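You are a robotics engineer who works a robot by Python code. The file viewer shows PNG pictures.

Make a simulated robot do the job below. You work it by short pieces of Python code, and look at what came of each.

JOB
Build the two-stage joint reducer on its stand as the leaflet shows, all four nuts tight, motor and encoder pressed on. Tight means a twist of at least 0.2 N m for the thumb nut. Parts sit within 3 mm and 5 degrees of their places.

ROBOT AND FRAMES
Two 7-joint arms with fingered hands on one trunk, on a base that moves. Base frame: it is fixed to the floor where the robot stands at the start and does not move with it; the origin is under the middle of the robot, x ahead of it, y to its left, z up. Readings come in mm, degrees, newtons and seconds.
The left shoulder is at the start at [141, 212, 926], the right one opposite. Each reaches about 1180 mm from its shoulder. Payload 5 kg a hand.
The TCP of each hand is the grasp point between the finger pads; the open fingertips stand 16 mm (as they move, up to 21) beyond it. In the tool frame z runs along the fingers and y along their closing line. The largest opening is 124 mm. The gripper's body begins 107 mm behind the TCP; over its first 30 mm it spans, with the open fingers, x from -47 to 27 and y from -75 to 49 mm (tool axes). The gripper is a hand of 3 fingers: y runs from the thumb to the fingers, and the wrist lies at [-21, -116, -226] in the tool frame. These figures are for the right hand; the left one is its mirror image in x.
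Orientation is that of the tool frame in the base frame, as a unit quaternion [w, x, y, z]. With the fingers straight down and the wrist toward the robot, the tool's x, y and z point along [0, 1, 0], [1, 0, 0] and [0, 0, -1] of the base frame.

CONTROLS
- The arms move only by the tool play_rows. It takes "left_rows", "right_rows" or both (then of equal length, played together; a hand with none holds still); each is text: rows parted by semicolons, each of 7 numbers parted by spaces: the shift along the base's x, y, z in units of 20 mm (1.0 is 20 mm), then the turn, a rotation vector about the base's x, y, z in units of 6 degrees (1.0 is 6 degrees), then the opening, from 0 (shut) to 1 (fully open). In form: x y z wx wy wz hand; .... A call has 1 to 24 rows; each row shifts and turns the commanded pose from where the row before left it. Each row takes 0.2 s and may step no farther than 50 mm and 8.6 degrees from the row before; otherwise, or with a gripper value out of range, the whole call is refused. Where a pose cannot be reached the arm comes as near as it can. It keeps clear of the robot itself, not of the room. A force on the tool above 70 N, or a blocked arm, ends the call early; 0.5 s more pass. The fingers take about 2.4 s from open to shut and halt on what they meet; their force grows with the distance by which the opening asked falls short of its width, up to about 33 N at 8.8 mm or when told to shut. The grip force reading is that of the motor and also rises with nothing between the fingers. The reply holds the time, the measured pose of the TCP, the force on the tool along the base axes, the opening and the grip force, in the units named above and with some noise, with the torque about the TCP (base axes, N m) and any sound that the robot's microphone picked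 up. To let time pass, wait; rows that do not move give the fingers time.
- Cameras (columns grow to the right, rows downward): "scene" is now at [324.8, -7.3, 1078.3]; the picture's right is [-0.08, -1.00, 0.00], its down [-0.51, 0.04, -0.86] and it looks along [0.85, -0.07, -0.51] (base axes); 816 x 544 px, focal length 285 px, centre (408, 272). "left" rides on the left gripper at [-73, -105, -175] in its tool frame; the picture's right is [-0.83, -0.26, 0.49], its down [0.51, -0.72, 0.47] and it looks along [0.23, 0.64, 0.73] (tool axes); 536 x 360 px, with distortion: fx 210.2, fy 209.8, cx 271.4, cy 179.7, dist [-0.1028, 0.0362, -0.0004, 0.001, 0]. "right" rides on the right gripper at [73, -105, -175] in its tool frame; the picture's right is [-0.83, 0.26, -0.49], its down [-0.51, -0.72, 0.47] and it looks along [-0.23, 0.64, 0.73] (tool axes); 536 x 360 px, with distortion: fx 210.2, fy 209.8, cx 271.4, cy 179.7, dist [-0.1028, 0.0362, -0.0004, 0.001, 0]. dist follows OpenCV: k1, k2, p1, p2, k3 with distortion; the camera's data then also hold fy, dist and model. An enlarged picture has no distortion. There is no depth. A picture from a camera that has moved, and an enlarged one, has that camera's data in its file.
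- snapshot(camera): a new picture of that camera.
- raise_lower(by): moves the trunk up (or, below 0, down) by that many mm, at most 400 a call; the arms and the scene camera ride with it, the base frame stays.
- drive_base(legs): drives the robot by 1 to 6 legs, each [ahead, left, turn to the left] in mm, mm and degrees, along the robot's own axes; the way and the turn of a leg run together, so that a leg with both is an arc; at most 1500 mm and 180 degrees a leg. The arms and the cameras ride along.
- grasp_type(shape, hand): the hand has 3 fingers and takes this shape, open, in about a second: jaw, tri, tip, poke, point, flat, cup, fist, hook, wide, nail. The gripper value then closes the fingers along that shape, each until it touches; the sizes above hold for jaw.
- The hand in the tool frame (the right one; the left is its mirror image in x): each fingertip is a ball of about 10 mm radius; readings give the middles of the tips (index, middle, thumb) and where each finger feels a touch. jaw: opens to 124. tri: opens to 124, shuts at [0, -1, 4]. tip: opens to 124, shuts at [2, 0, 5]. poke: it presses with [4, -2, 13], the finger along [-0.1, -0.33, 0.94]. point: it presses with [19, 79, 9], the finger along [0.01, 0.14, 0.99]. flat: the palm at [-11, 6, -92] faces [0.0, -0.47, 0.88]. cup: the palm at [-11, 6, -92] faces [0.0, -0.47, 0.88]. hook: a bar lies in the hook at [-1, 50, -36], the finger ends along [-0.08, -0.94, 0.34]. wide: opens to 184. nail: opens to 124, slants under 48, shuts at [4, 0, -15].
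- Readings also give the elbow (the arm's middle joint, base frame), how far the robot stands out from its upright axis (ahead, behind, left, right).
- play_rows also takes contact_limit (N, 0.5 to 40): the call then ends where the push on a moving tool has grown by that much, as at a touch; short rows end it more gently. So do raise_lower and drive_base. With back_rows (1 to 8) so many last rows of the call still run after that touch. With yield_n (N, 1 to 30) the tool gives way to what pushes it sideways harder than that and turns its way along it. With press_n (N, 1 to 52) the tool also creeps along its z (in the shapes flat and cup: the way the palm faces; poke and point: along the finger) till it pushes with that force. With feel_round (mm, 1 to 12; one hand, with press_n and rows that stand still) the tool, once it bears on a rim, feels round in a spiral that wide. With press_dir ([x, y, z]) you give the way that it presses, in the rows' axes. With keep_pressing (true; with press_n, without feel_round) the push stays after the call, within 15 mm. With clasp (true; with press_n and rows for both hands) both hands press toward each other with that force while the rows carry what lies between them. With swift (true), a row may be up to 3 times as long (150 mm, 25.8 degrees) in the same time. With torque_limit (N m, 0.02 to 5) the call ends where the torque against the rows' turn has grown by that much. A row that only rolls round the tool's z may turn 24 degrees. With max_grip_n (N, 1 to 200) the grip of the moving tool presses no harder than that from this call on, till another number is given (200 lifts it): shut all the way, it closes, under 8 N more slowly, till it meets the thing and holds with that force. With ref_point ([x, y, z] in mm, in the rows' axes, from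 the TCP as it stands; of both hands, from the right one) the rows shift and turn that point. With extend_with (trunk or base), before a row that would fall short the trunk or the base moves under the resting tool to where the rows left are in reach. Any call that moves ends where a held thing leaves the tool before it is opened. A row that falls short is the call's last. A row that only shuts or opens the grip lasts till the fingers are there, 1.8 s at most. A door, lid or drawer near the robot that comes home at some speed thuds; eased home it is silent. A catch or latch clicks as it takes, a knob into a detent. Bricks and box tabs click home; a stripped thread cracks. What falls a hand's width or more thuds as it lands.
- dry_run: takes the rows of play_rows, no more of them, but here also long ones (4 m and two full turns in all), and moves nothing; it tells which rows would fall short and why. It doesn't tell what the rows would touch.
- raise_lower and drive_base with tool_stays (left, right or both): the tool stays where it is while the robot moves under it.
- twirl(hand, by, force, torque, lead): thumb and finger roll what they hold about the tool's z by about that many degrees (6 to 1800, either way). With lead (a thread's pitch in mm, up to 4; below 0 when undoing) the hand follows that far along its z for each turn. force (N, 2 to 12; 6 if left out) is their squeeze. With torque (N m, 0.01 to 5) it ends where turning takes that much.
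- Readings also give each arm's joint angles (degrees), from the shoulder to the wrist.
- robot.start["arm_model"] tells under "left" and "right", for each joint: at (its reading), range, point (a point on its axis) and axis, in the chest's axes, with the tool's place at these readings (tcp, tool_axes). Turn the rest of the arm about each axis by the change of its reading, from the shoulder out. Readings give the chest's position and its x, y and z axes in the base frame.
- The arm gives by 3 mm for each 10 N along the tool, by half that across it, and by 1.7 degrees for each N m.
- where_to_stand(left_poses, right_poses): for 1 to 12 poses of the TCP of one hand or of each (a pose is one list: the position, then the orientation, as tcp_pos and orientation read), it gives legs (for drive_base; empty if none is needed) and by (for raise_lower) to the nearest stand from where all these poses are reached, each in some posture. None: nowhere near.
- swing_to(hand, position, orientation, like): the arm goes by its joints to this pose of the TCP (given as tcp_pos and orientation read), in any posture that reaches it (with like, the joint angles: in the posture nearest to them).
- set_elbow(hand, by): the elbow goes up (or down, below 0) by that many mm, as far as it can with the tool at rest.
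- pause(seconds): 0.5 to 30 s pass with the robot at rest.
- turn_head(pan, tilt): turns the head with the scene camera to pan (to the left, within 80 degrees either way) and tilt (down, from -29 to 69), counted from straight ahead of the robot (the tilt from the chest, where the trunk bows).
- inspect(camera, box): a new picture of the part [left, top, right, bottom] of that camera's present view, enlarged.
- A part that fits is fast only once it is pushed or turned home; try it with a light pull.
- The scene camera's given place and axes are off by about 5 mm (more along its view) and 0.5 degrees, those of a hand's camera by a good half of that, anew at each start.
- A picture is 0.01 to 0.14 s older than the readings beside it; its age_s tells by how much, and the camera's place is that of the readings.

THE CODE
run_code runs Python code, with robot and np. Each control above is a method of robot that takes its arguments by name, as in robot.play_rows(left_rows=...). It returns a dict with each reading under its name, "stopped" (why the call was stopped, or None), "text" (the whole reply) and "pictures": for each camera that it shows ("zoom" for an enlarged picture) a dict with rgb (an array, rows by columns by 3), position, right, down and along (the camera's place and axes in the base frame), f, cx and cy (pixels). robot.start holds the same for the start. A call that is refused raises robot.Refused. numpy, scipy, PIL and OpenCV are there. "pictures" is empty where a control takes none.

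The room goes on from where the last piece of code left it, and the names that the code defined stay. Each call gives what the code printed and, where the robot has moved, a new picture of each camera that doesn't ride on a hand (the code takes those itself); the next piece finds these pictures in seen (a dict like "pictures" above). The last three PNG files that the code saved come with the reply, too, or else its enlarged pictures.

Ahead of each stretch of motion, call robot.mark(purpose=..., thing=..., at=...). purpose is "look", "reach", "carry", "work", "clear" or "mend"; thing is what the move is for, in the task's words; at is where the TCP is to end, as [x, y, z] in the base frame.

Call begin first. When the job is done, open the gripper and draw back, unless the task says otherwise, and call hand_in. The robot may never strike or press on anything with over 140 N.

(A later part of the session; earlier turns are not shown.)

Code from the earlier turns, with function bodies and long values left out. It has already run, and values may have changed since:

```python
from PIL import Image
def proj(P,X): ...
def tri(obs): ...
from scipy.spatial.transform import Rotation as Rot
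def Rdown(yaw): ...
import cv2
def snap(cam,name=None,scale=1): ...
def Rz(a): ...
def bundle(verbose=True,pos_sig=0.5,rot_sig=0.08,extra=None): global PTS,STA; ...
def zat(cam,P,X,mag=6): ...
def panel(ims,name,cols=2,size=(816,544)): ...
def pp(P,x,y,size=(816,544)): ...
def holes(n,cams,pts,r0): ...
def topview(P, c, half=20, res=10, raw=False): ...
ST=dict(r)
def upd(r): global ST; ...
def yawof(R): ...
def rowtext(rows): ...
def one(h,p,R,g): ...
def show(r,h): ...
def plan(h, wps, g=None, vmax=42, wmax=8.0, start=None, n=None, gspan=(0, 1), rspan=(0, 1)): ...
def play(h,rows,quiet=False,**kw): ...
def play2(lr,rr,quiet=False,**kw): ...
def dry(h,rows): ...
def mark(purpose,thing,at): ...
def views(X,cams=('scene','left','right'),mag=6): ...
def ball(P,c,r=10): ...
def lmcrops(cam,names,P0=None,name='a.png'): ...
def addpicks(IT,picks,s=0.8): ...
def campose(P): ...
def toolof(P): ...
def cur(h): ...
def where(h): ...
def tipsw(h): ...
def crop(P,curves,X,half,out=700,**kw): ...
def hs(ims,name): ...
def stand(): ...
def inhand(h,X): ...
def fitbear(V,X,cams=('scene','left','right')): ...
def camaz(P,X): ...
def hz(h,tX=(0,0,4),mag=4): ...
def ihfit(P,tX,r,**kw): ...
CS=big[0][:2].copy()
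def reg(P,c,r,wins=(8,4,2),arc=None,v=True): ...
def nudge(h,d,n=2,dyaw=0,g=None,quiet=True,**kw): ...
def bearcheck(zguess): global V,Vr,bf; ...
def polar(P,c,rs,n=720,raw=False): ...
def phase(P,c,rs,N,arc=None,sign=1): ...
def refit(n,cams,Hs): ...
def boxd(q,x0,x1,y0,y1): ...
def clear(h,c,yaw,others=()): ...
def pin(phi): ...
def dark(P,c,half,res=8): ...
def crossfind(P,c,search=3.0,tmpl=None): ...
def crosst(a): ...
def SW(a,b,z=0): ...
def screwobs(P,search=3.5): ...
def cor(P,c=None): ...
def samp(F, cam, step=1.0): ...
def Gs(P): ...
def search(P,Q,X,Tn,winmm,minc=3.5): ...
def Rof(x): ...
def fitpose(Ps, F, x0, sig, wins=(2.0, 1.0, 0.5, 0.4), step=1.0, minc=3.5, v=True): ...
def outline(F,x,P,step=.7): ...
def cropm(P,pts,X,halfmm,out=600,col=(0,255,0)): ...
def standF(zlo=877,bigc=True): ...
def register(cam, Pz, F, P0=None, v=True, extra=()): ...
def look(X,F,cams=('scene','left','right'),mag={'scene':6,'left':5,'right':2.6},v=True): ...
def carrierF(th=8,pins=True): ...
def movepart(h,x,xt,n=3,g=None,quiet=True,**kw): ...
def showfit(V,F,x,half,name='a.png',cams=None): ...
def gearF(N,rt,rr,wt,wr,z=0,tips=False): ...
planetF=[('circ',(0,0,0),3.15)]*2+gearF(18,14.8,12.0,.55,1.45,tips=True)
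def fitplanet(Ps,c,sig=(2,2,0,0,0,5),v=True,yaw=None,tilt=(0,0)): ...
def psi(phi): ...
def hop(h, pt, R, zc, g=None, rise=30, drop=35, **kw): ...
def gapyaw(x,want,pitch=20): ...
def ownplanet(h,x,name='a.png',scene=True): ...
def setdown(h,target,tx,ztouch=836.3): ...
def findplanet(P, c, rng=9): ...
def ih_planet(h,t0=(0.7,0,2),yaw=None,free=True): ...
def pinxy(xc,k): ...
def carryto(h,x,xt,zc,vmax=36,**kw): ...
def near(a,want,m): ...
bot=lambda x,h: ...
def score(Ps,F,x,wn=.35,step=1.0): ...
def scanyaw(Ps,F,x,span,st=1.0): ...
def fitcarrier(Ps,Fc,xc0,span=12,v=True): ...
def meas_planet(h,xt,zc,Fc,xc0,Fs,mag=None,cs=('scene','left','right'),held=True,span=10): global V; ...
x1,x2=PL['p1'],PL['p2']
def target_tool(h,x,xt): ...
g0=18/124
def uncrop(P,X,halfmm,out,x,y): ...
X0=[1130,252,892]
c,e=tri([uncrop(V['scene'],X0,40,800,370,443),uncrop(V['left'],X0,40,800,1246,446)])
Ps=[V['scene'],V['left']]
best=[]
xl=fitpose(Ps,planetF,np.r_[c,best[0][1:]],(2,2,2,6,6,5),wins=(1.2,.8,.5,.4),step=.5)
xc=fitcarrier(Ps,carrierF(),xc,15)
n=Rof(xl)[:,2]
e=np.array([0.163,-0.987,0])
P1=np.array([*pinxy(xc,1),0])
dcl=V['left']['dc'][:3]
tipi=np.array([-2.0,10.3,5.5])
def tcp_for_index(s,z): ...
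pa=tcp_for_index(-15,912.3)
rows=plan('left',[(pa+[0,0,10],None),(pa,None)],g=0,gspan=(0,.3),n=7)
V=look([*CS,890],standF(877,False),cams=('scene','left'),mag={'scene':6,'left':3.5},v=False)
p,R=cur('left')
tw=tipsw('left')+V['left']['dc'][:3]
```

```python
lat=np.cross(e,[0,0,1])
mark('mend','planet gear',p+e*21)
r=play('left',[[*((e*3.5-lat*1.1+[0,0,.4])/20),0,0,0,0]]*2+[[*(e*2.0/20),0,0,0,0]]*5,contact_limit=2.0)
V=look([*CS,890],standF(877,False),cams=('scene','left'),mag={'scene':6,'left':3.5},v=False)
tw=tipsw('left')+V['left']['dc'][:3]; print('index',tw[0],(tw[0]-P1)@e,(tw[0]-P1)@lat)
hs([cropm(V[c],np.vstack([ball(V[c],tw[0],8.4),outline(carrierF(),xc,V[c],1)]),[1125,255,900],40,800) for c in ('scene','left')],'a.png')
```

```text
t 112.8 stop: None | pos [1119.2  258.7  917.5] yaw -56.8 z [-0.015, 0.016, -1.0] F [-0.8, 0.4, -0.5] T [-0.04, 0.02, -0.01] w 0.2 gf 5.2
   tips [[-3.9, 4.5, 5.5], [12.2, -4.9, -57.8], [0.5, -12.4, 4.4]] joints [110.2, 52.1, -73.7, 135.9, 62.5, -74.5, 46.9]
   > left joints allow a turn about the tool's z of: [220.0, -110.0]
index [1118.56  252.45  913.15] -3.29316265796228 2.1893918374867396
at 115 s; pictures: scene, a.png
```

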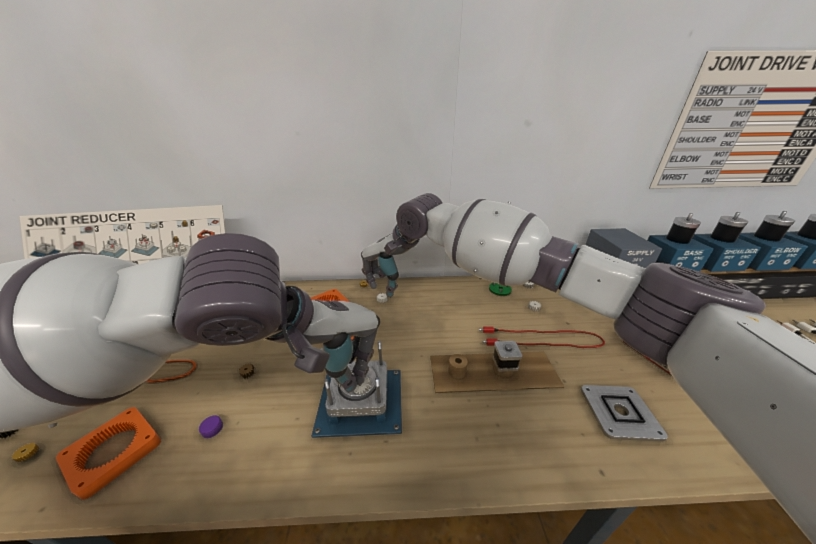

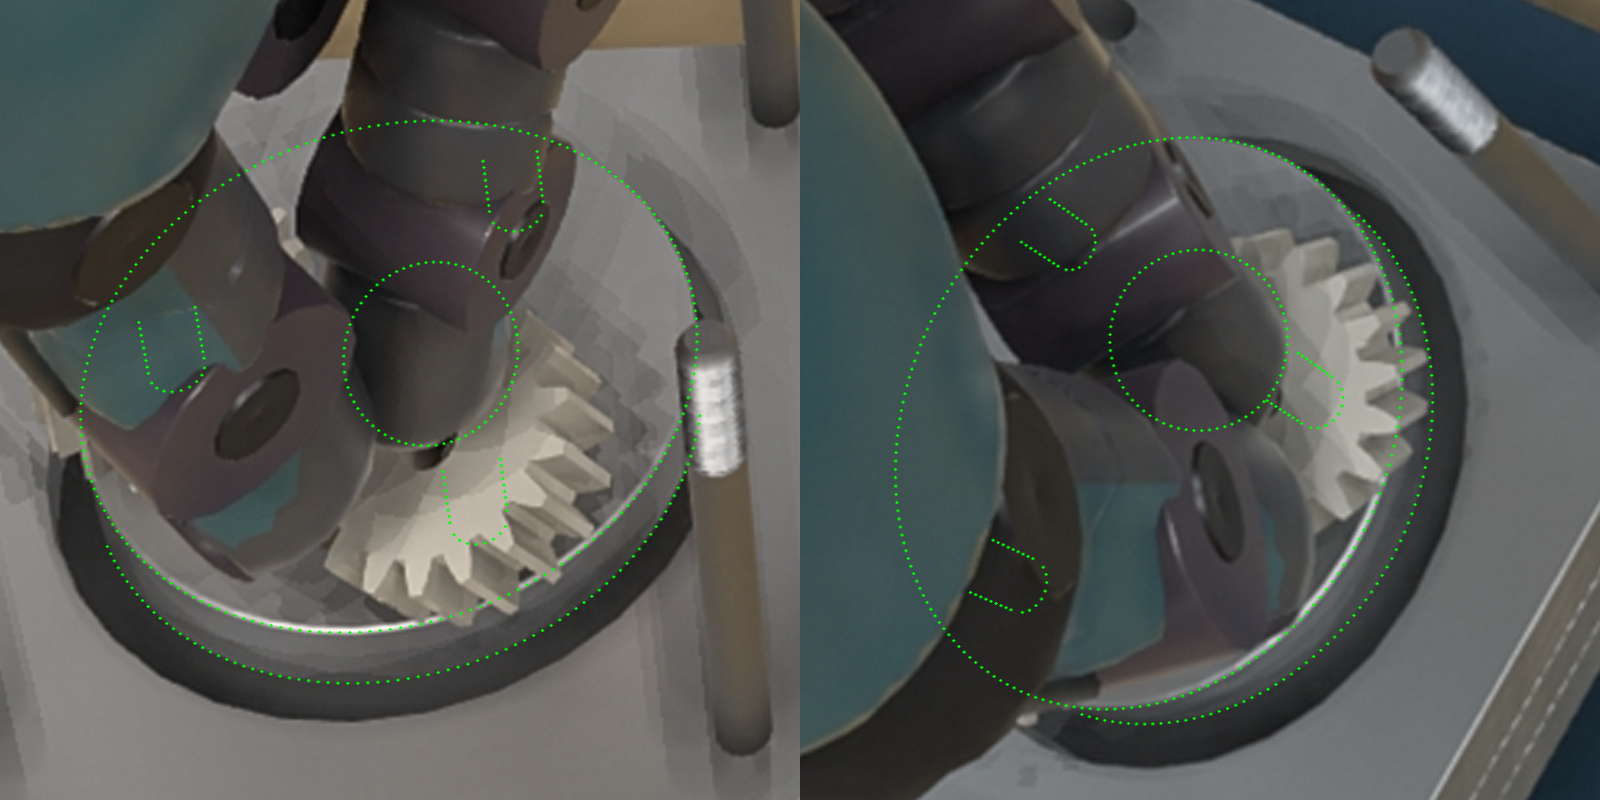

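```python
V=look([*CS,890],standF(877,False),cams=('scene','left'),mag={'scene':6,'left':3.5},v=False); Ps=[V['scene'],V['left']]
def cocked(Ps,pinc,zs=(890,891,892,893),tl=range(8,46,4),dirs=range(0,360,15)):
    best=[]
    for t in tl:
        for d in dirs:
            rv=np.radians(t)*np.array([-np.sin(np.radians(d)),np.cos(np.radians(d))])
            for z in zs:
                for yw in (0,5,10,15):
                    x=np.r_[0,0,0,np.degrees(rv),yw]; x[:3]=np.r_[pinc,z]+Rof(x)[:,2]*12
                    best.append((score(Ps,planetF,x,wn=.5,step=1.5),t,d,z,tuple(x)))
    best.sort(reverse=True); return best
b=cocked(Ps,pinxy(xc,1),zs=(889,890.5,892),dirs=range(0,181,12)); print([x[:4] for x in b[:5]])
xl=fitpose(Ps,planetF,b[0][4],(2,2,2,6,6,5),wins=(1.2,.8,.5,.4),step=.5)
n=Rof(xl)[:,2]; print('tilt',np.degrees(np.arccos(n[2])),'towards',np.degrees(np.arctan2(n[1],n[0])),'bottom',bot(xl,12),pinxy(xc,1))
hs([cropm(V[c],np.vstack([outline(planetF,xl,V[c],.5)]),[1125,255,900],30,800) for c in ('scene','left')],'a.png')
```

```text
[(np.float64(1481.3508935536015), 24, 120, 890.5), (np.float64(1427.0441566870468), 28, 120, 890.5), (np.float64(1360.1369395845084), 28, 120, 892), (np.float64(1325.7183007198892), 24, 120, 889), (np.float64(1291.9308663318345), 32, 120, 892)]
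  fit [1118.38  254.02  901.76  -23.91  -12.64   13.68] [('scene', 142, 163), ('left', 127, 182)]
tilt 27.044588467589655 towards 117.86521611828753 bottom [1120.93  249.2   891.08] [1121.26  249.56]
at 119 s; pictures: a.png
```

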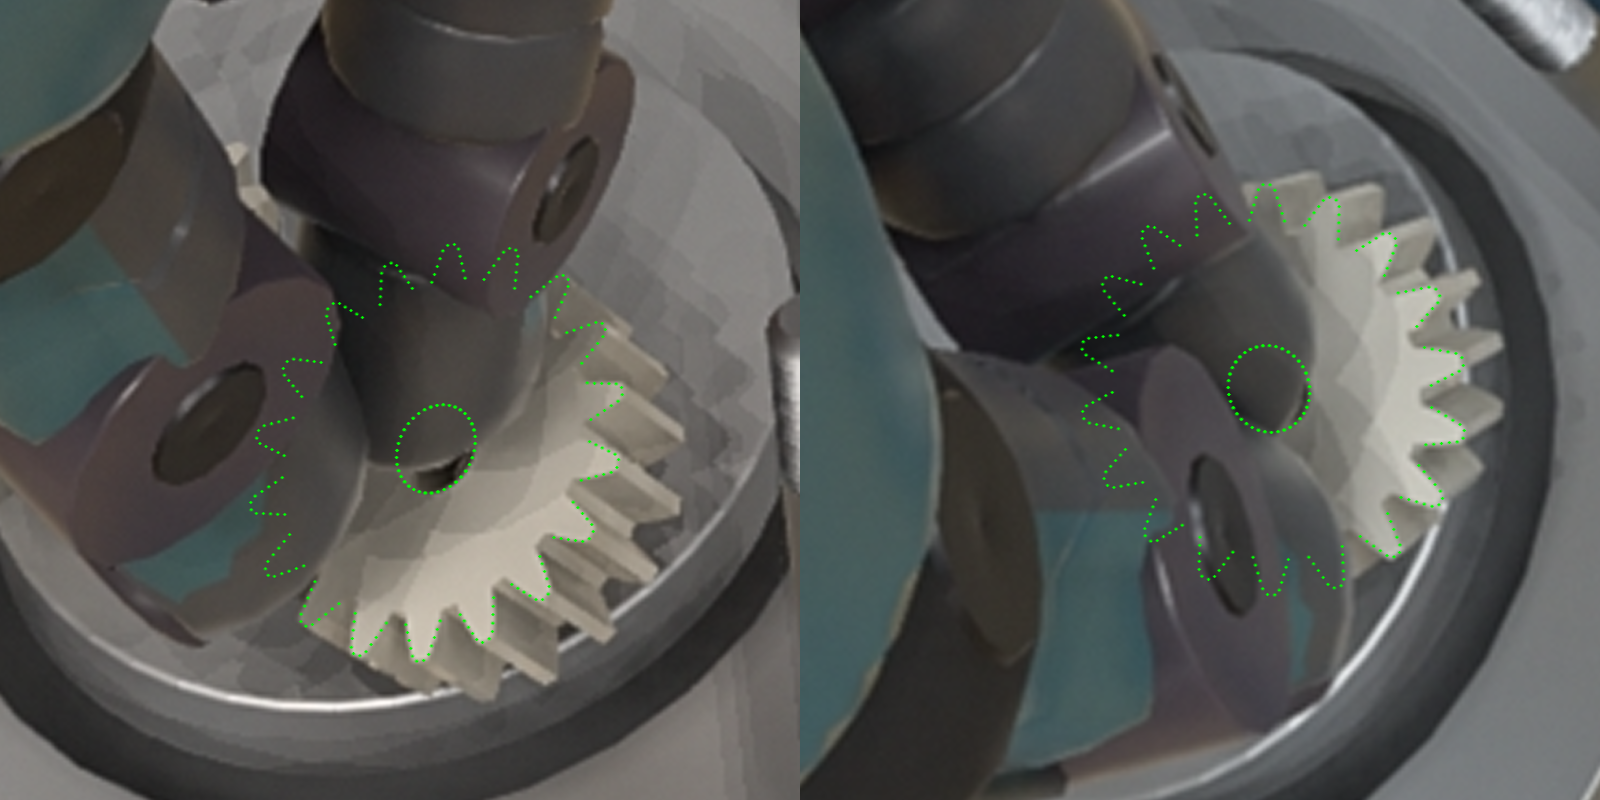

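```python
e=np.array([np.cos(np.radians(-62)),np.sin(np.radians(-62)),0])
r=play('left',[[*((e*1.6+[0,0,-.25])/20),0,0,0,0]]*5,contact_limit=2.0)
V=look([*CS,890],standF(877,False),cams=('scene','left'),mag={'scene':6,'left':3.5},v=False); Ps=[V['scene'],V['left']]
hs([cropm(V[c],None,[1125,252,897],30,800) for c in ('scene','left')],'a.png')
```

```text
t 122.6 stop: None | pos [1122.7  250.9  916.9] yaw -56.9 z [-0.015, 0.014, -1.0] F [0.3, 0.0, 0.4] T [0.02, 0.02, -0.03] w 0.2 gf 5.4
   tips [[-3.9, 4.5, 5.5], [12.2, -4.9, -57.8], [0.5, -12.4, 4.4]] joints [110.1, 51.2, -73.8, 134.8, 62.4, -74.5, 46.7]
   > left joints allow a turn about the tool's z of: [220.0, -110.0]
at 125 s; pictures: scene, a.png
```

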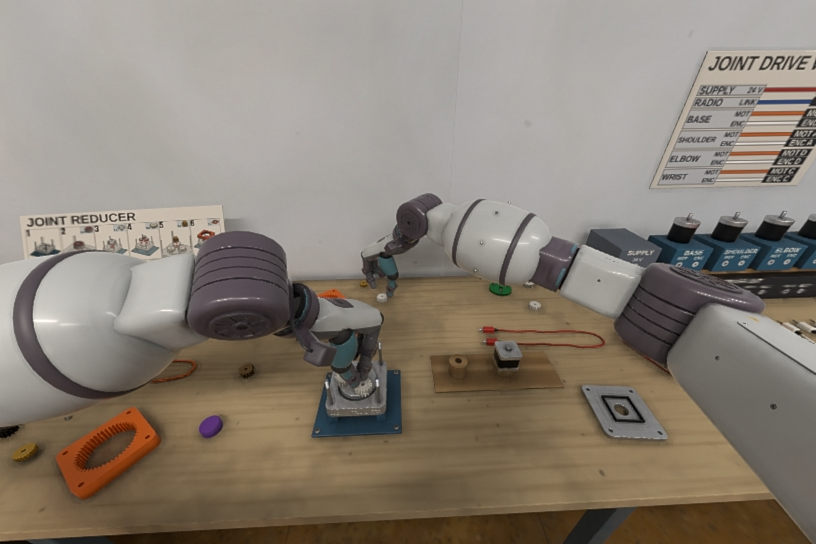

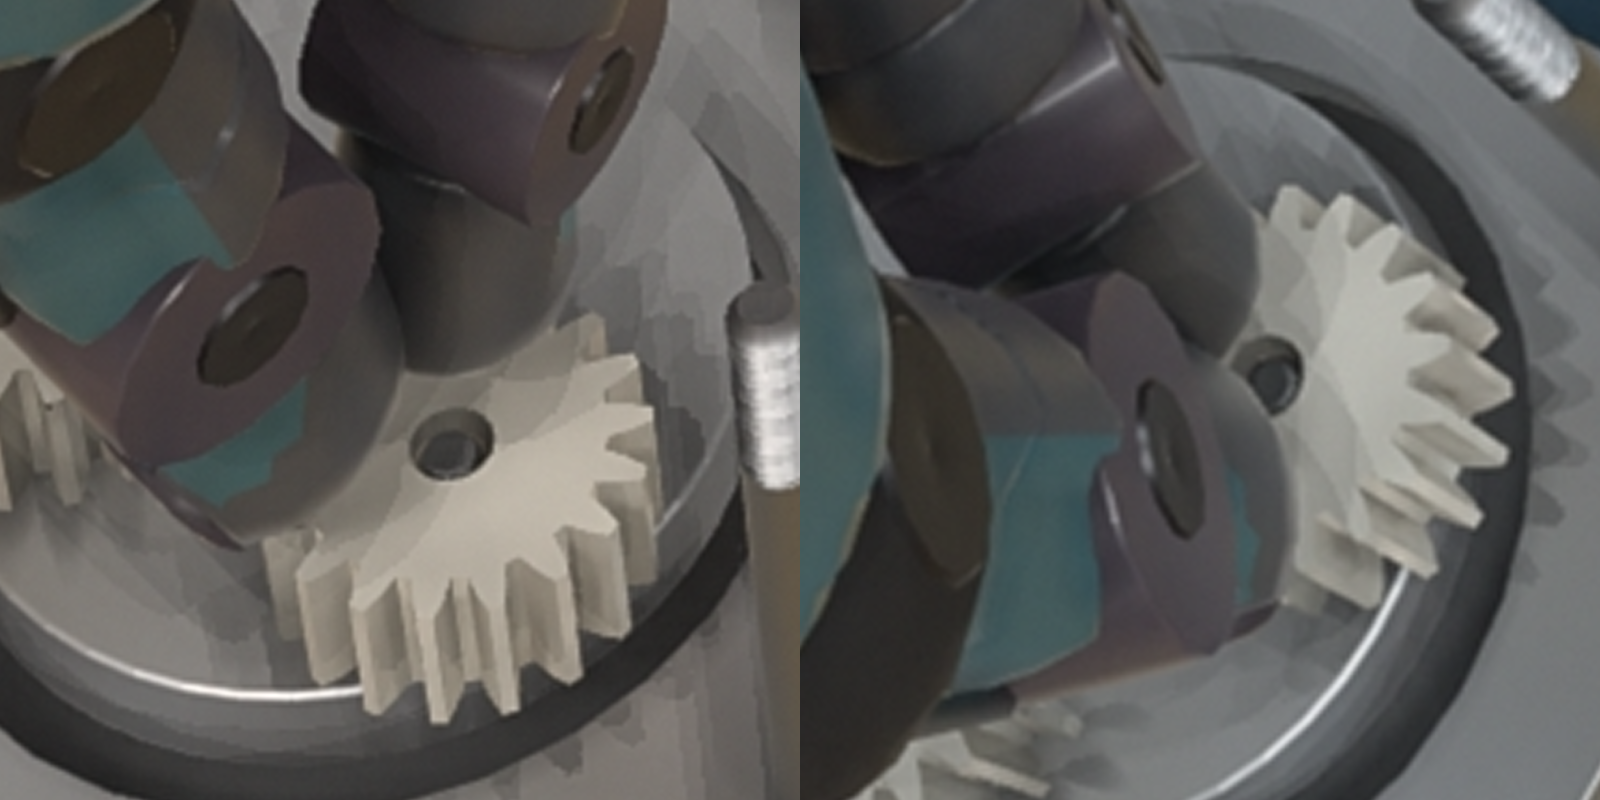

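```python
pbr=PTS['brass'].copy(); print(pbr)
mark('reach','brass sun gear',[pbr[0],pbr[1],837])
RgL=Rdown(-105)@Rot.from_euler('x',-2,degrees=True).as_matrix()
p,R=cur('left'); pt=np.array([pbr[0],pbr[1],872])
rows=plan('left',[(p+[0,0,25],None),(p+[30,15,45],None),(p+[130,55,42],None),(pt+[-20,-5,50],None),(pt+[0,0,20],None),(pt,RgL)],g=34/124,gspan=(.1,.6),rspan=(.2,.9))
print(len(rows)); assert dry('left',rows); r=play('left',rows)
def stagefit(xc0,Fc,ztop,ks,Fs,cs=('scene','left'),mag={'scene':6,'left':3.5,'right':3.5},span=20):
    global V
    V=look([*CS,ztop],Fs,cams=cs,mag=mag,v=False); Ps=[V[c] for c in cs]; out=[]
    ys=xc0[5]+np.arange(-span,span+.1,.5)
    hole=[('circ',(0,0,0),3.15)]
    sc=[sum(score(Ps,hole,np.r_[pinxy(np.r_[xc0[:5],y],k),ztop,0,0,0],step=.6) for k in ks) for y in ys]; xc=np.r_[xc0[:5],ys[int(np.argmax(sc))]]
    for k in ks:
        x=fitpose(Ps,hole,np.r_[pinxy(xc,k),ztop,0,0,0],[1,1,1,0,0,0],wins=(1.2,.6),step=.5,v=False); x=scanyaw(Ps,planetF,x,10)
        x=fitpose(Ps,planetF,x,(1,1,1,3,3,5),wins=(.8,.5,.4),step=.5); out.append(x)
        d=x[:2]-CS; print('   planet',k,'r %.2f phi %.2f psi %.2f z %.2f'%(np.linalg.norm(d),np.degrees(np.arctan2(d[1],d[0]))%360,x[5]%20,x[2]))
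    hs([cropm(V[c],np.vstack([outline(planetF,x,V[c],.7) for x in out]),[*CS,ztop],48,700) for c in cs],'a.png')
    return xc,out
xc,XP=stagefit(xc,carrierF(),895.2,[0,1],standF(877,False)); print(xc)
```

```text
[1358.57  334.11  842.95]
12
t 127.8 stop: None | pos [1359.8  334.8  870.8] yaw -105.1 z [-0.01, -0.033, -0.999] F [1.0, 0.1, -0.8] T [-0.02, -0.01, 0.01] w 31.8 gf 0.0
   tips [[-1.0, 27.2, 5.3], [12.0, -4.7, -57.4], [0.0, -27.5, 2.8]] joints [103.9, 50.5, -66.3, 89.1, 107.7, -73.0, -52.4]
   > left joints allow a turn about the tool's z of: [130.0, -200.0]
  fit [1152.05  272.96  895.26   -0.2     0.17   -9.83] [('scene', 285, 293), ('left', 279, 291)]
   planet 0 r 21.72 phi 66.55 psi 10.17 z 895.26
  fit [1120.99  249.29  895.29   -0.26    0.11   -4.38] [('scene', 288, 294), ('left', 267, 286)]
   planet 1 r 22.73 phi 189.50 psi 15.62 z 895.29
[1143.53  252.38  883.02    0.12    0.04   67.7 ]
at 128 s; pictures: scene, a.png
```

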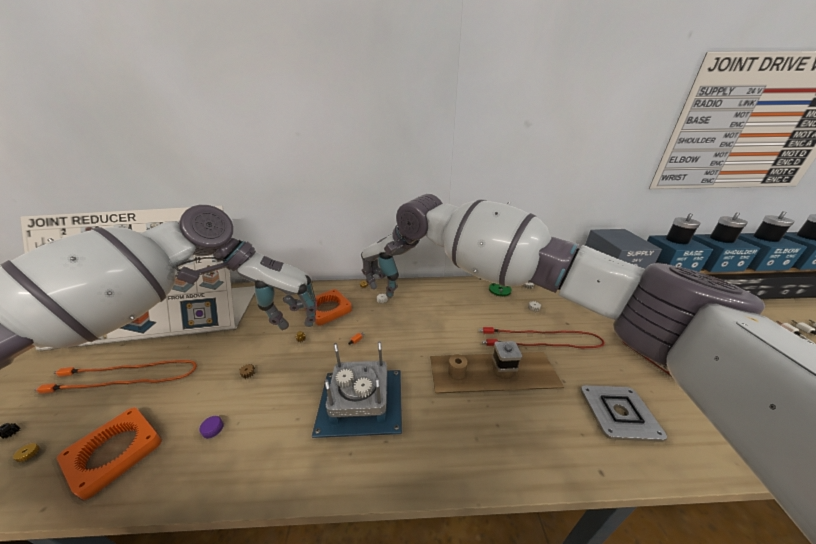

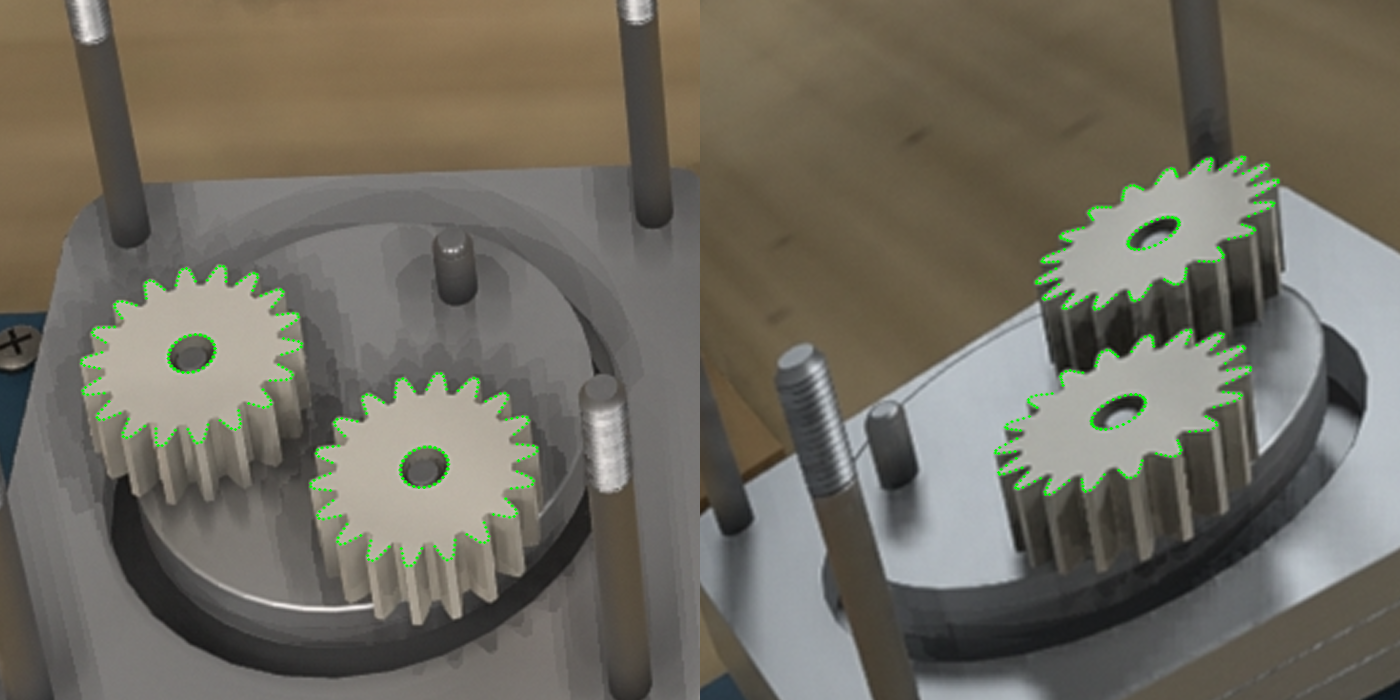

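```python
RX=lambda a:Rot.from_euler('x',a,degrees=True).as_matrix()
def deep_pinch(h,target,Rg,tx,z=838.5,grip=4.0):
    pg=np.array([target[0],target[1],z])-Rg@np.array([tx[0],tx[1],0])
    play(h,plan(h,[(pg,Rg)],n=4),quiet=True)
    play(h,[[0,0,0,0,0,0,0]]*2,max_grip_n=2.5)
    play(h,[[0,0,0,0,0,0,0]]*4,press_n=6,max_grip_n=2.5)
    return play(h,[[0,0,0,0,0,0,0]]*2,max_grip_n=grip)
mark('reach','planet gear',[x2[0],x2[1],836])
xo=ownplanet('right',x2,'b.png',scene=False)
Rg=Rdown(gapyaw(xo,26))@RX(-2)
r=deep_pinch('right',xo,Rg,(0.9,-0.8))
xa,za=ih_planet('right',(.7,0,1.5))
hs([cropm(za,outline(planetF,xa,za,.6),xa[:3],30),cropm(zat('scene',snap('scene'),xa[:3],6),None,xa[:3],45)],'a.png')
```

```text
fit [1423.21  109.73  835.37    0.      0.     -3.79] [('right', 239, 248)]
in tool [-0.26 -1.42 25.37] tool [1424.26  110.64  860.75] yaw 26.24
t 130.4 stop: None | pos [1421.7  106.   838.2] yaw 26.2 z [0.024, 0.011, -1.0] F [-0.1, -0.1, -0.3] T [-0.01, 0.05, -0.01] w 22.3 gf 2.5
   tips [[2.4, 21.1, 5.2], [-13.0, -3.8, -61.1], [0.3, -21.7, 4.1]] joints [109.1, 26.3, -75.7, 77.1, 73.8, -56.0, 2.9]
   > left_mean force: [0.04, 0.04, -0.03]
   > right_mean force: [-0.18, 0.25, 0.35]
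   > right_touch: [[2.1, 12.9, 6.2], -, [-1.1, -12.5, 5.9]]
   > right joints allow a turn about the tool's z of: [160.0, -80.0]
t 131.6 stop: None | pos [1421.7  106.   838. ] yaw 26.1 z [0.029, 0.013, -1.0] F [-1.4, 0.1, 7.6] T [-0.04, 0.15, -0.03] w 22.8 gf 2.3
   tips [[2.4, 21.1, 5.2], [-12.9, -3.9, -61.7], [0.3, -21.7, 4.1]] joints [108.9, 26.5, -75.6, 77.2, 73.6, -55.6, 2.9]
   > left_mean force: [0.03, -0.04, 0.05]
   > right_mean force: [-0.7, -0.42, 5.01]
   > right_touch: [[1.8, 13.2, 5.6], -, [3.5, -23.8, 13.9]]
   > right joints allow a turn about the tool's z of: [160.0, -80.0]
t 132.1 stop: None | pos [1421.6  105.8  837.8] yaw 26.1 z [0.027, 0.014, -1.0] F [-1.9, -0.5, 6.2] T [-0.06, 0.18, -0.01] w 23.4 gf 4.2
   tips [[1.7, 20.4, 4.8], [-11.8, -3.8, -65.2], [0.3, -21.7, 4.1]] joints [108.9, 26.4, -75.6, 77.2, 73.6, -55.7, 2.9]
   > left_mean force: [0.48, 0.21, -0.03]
   > right_mean force: [-1.58, -0.63, 6.01]
   > right_touch: [[3.1, 13.3, 5.9], -, [2.7, -21.7, 12.9]]
   > right joints allow a turn about the tool's z of: [160.0, -80.0]
  fit [1419.84  109.01  834.74    0.18   -0.53   -1.07] [('right', 201, 214)]
in tool [ 1.93 -1.88  1.5 ] yaw rel 12.7
at 132 s; pictures: scene, b.png, a.png
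```

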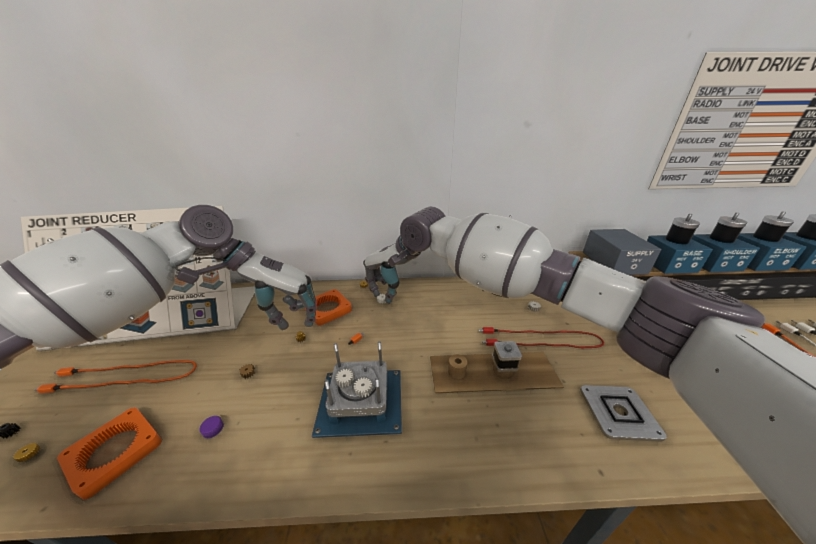

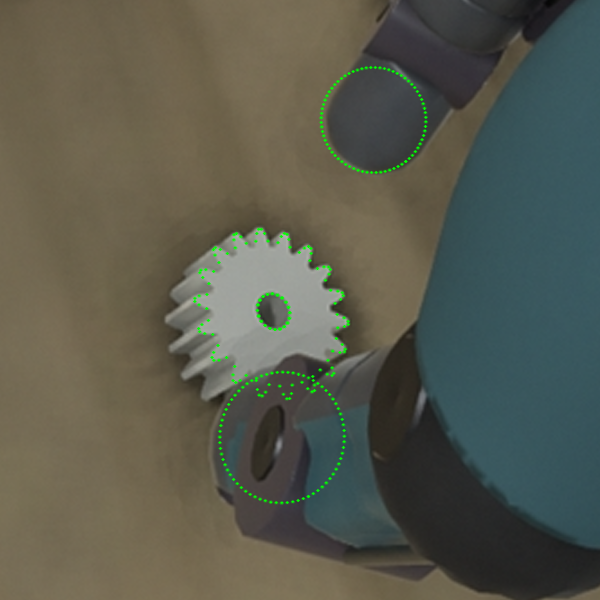

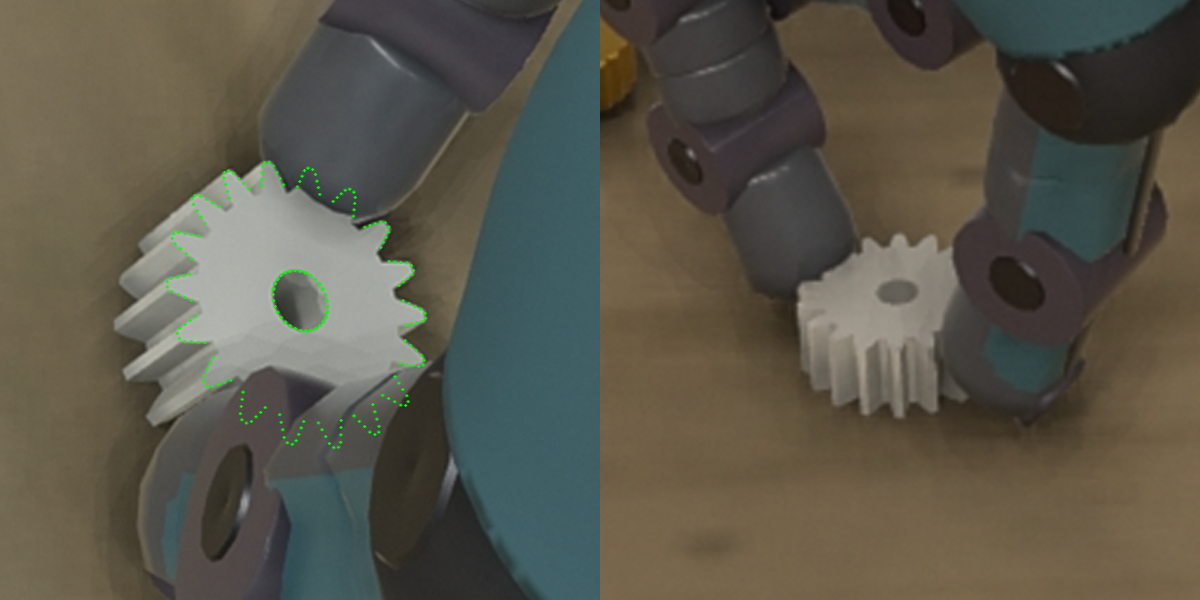

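```python
mark('carry','planet gear',[*pinxy(xc,2),898])
r=play('right',[[0,0,v/20,0,0,0,0] for v in (1.5,2.5,4)],quiet=True); xa,za=ih_planet('right',(1.9,-1.9,1.5)); print(ST.get('right_touch'))
r=play('right',[[0,0,v/20,0,0,0,0] for v in (2,3,3)],quiet=True); xa,za=ih_planet('right',(1.9,-1.9,1.5)); print(ST.get('right_touch'),ST['time_s'])
```

```text
fit [1420.79  108.76  839.75    0.26   -0.94   -1.1 ] [('right', 202, 214)]
in tool [ 1.9  -1.46  1.93] yaw rel 12.7
[[2.9, 13.3, 6.2], None, [0.0, -13.2, 6.2]]
  fit [1421.65  108.53  848.91    0.36   -0.89   -0.99] [('right', 201, 213)]
in tool [ 1.97 -1.58  1.75] yaw rel 12.7
[[2.4, 12.6, 5.8], None, [-0.4, -12.5, 5.9]] 134.0
at 134 s; pictures: scene, 790_zoom.png, 793_zoom.png
```

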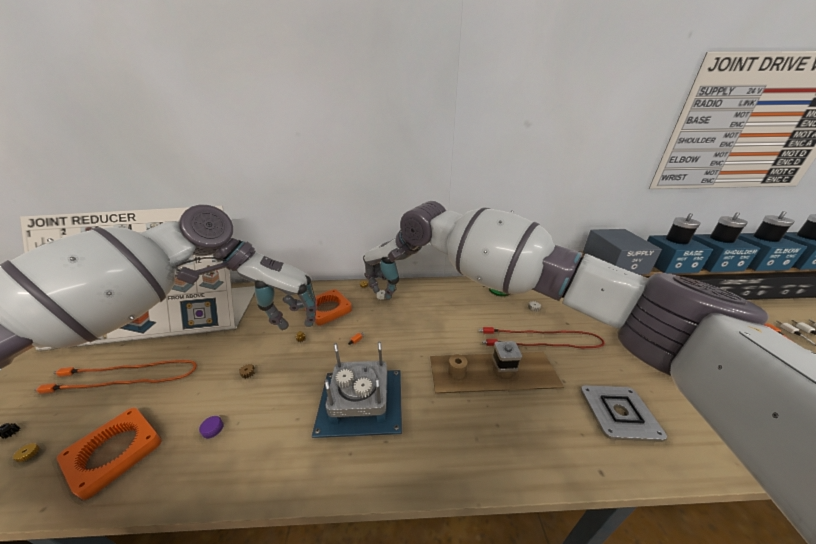

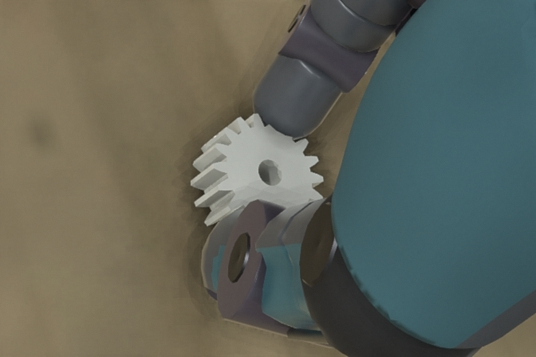

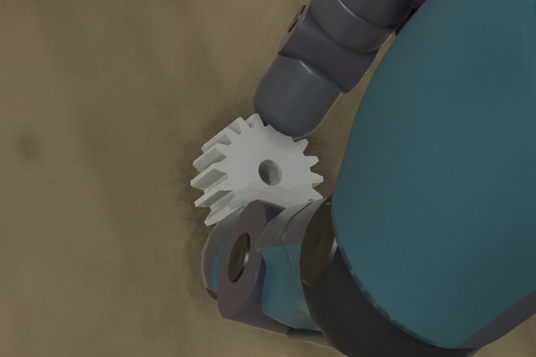

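```python
xc=np.array([1143.6,252.4,883.1,0.1,0,67.9])
p,R=cur('right'); xt=np.array([*pinxy(xc,2),910,0,0,xa[5]+(23-yawof(R))])
r=carryto('right',xa,xt,960)
x,xc=meas_planet('right',xt,883,carrierF(),xc,standF(877,False),mag={'scene':6,'left':4,'right':3},span=3)
print('off',bot(x,12)[:2]-pinxy(xc,2),'bottom z',bot(x,12)[2],ST.get('right_touch'))
```

```text
rows 18 to [1159.58  233.48  911.78] yaw 23.0
  fit [1143.41  252.46  883.51    0.1     0.     67.04] [('scene', 145, 227), ('left', 124, 244), ('right', 143, 231)]
  fit [1158.18  235.41  909.91   -0.09    0.25   -4.56] [('scene', 190, 214), ('left', 46, 105), ('right', 198, 223)]
off [1.2  0.86] bottom z 897.9057953547181 [[2.1, 12.9, 5.8], None, [-0.3, -12.9, 5.6]]
at 138 s; pictures: scene, a.png
```

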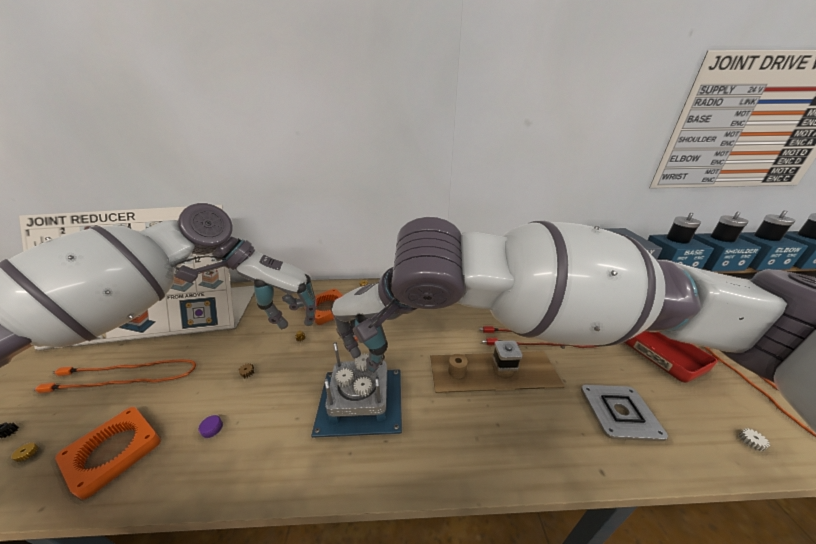

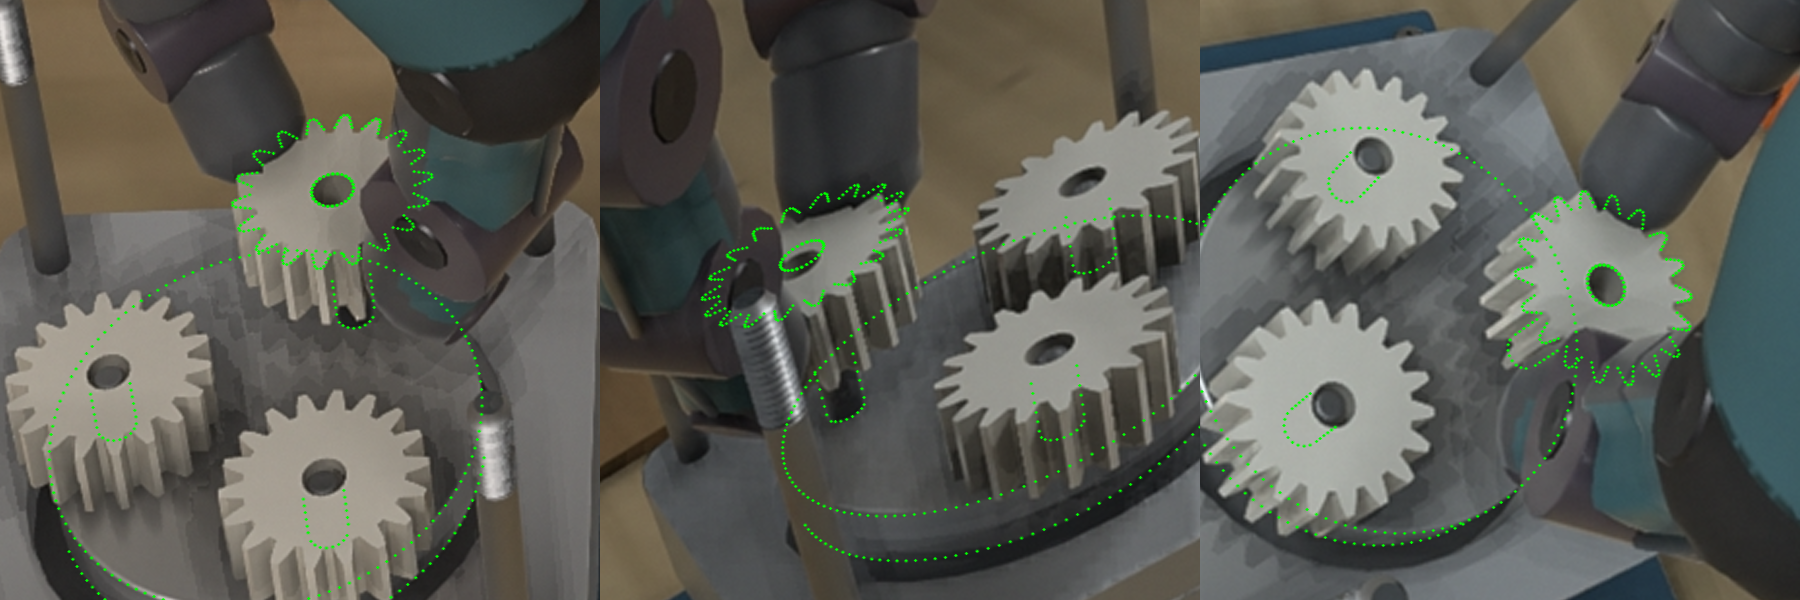

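```python
r=nudge('right',[-.85,-.65,-2.5],n=1)
r=nudge('right',[0,0,-10],n=6,contact_limit=2.0,quiet=False)
p,R=where('right'); xt=np.r_[pinxy(xc,2),p[2]-1.7,0,0,x[5]]
x,xc=meas_planet('right',xt,883,carrierF(),xc,standF(877,False),mag={'scene':6,'left':4,'right':3},span=3)
print('off',bot(x,12)[:2]-pinxy(xc,2),'bottom z',bot(x,12)[2])
```

```text
t 140.0 stop: None | pos [1156.9  230.8  897.3] yaw 23.2 z [0.015, 0.009, -1.0] F [-0.3, 0.1, 0.3] T [0.02, 0.01, 0.01] w 23.2 gf 4.1
   tips [[2.3, 20.3, 4.9], [-12.1, -3.9, -66.0], [0.4, -21.7, 2.7]] joints [110.6, 38.9, -77.5, 126.1, 58.2, -71.2, 44.9]
   > right_touch: [[1.7, 12.6, 6.3], -, [-0.4, -12.6, 5.7]]
   > right joints allow a turn about the tool's z of: [120.0, -210.0]
right tool [1157.79  233.69  897.37] yaw 23.30 z [0.0153, 0.0108, -0.9998]
  fit [1143.73  252.43  883.45    0.1     0.     66.36] [('scene', 149, 226), ('left', 141, 236), ('right', 145, 210)]
  fit [1157.52  235.12  896.22   -0.1     0.26   -4.36] [('scene', 193, 214), ('left', 164, 217), ('right', 200, 236)]
off [0.43 0.75] bottom z 884.219751788474
at 140 s; pictures: scene, a.png
```

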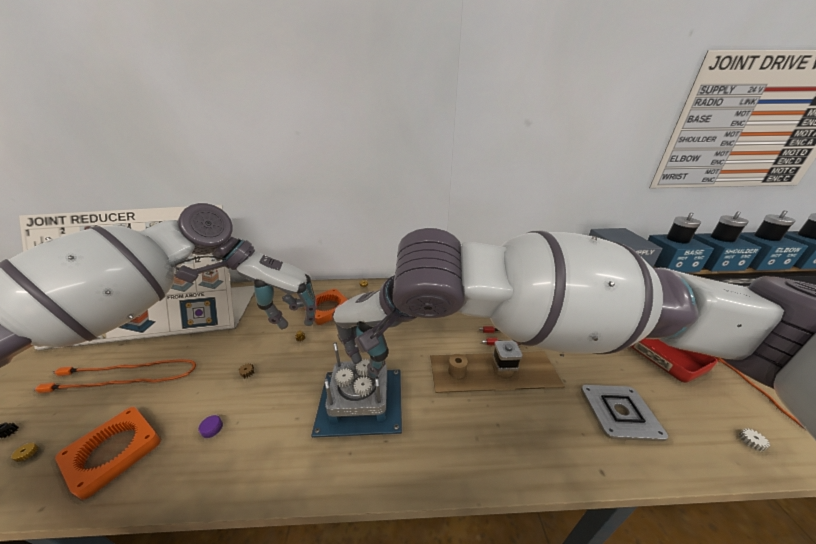

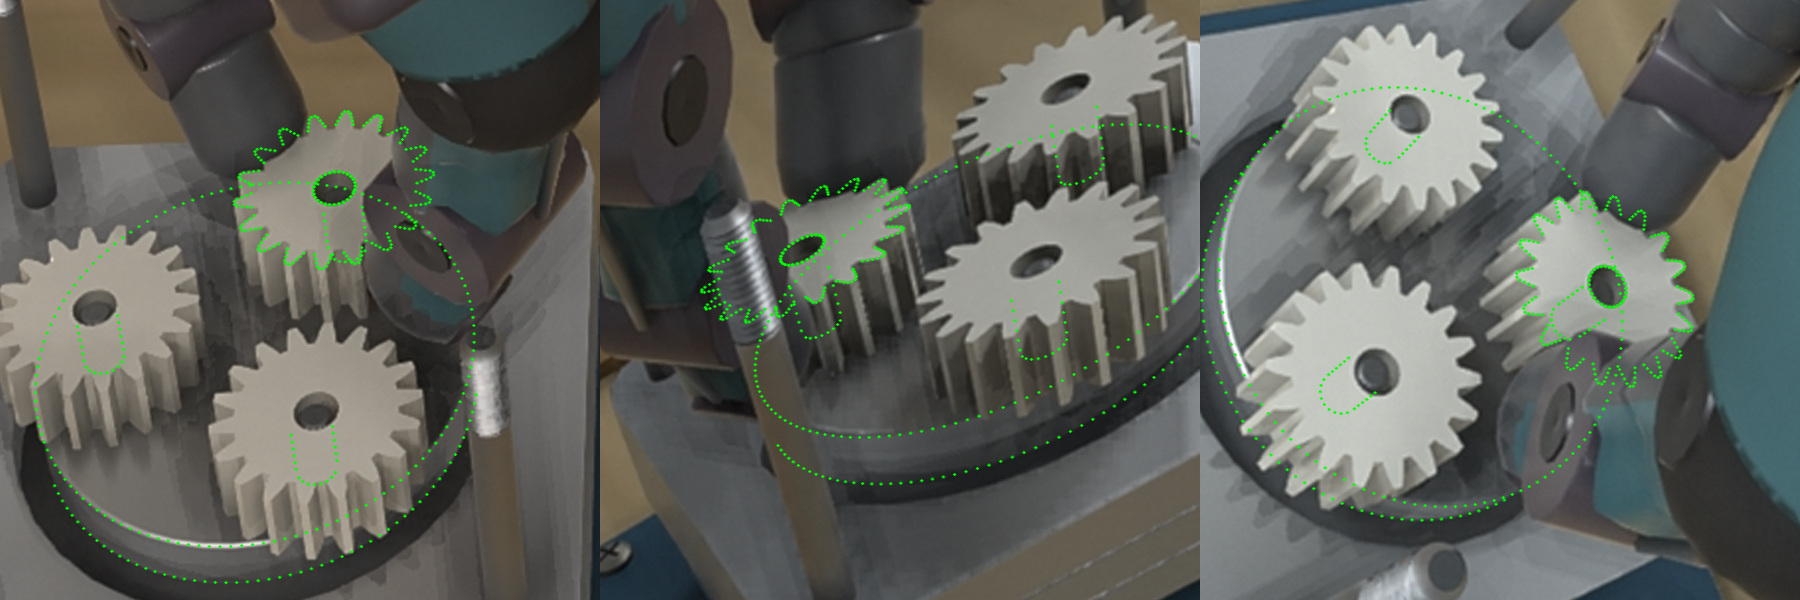

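```python
mark('clear','planet gear',[1350,110,930])
r=play('right',[[0,0,.02,0,0,0,32/124],[0,0,0,0,0,0,32/124],[0,0,0,0,0,0,32/124]],quiet=True)
p,R=cur('right')
rows=plan('right',[(p+[0,0,35],None),(p+[25,-15,62],None),(p+[120,-80,60],None),([1350,110,930],Rdown(14.2))],rspan=(.25,1))
r=play('right',rows)
xc,XP=stagefit(xc,carrierF(),895.2,[0,1,2],standF(877,False))
def sunF(kind):
    F=gearF(12,10.2,7.6,.45,1.3,z=0,tips=True)
    if kind=='brass':
        v=[Rz(60*k)@[6.6,0,HEXH] for k in range(7)]; F+=[('line',v[k],v[k+1]) for k in range(6)]*2
    return F
HEXH=8
zl=zat('left',snap('left'),pbr,6); zs=zat('scene',snap('scene'),pbr,6)
Image.fromarray(np.hstack([cropm(zl,None,pbr-[0,0,8],20,600),cropm(zs,None,pbr-[0,0,8],20,600),cv2.resize(topview(zl,pbr,15,20),(600,600))])).save('b.png')
```

```text
t 144.2 stop: None | pos [1350.2  109.3  930.9] yaw 13.9 z [-0.001, -0.002, -1.0] F [0.4, -0.2, 0.2] T [-0.03, 0.0, -0.03] w 30.5 gf 0.1
   tips [[1.0, 25.5, 5.3], [-12.1, -4.6, -57.1], [0.3, -25.8, 4.0]] joints [114.4, 33.1, -75.1, 94.4, 66.5, -67.3, 27.7]
   > right joints allow a turn about the tool's z of: [160.0, -170.0]
  fit [1152.    273.11  895.26   -0.28    0.13   -8.9 ] [('scene', 286, 293), ('left', 284, 293)]
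   planet 0 r 21.83 phi 66.84 psi 11.10 z 895.26
  fit [1121.33  248.96  895.27   -0.27    0.14   -3.5 ] [('scene', 281, 294), ('left', 270, 290)]
   planet 1 r 22.46 phi 190.47 psi 16.50 z 895.27
  fit [1157.39  235.03  895.28   -0.24    0.05   -4.9 ] [('scene', 288, 294), ('left', 228, 280)]
   planet 2 r 22.79 phi 307.81 psi 15.10 z 895.28
at 144 s; pictures: scene, a.png, b.png
```

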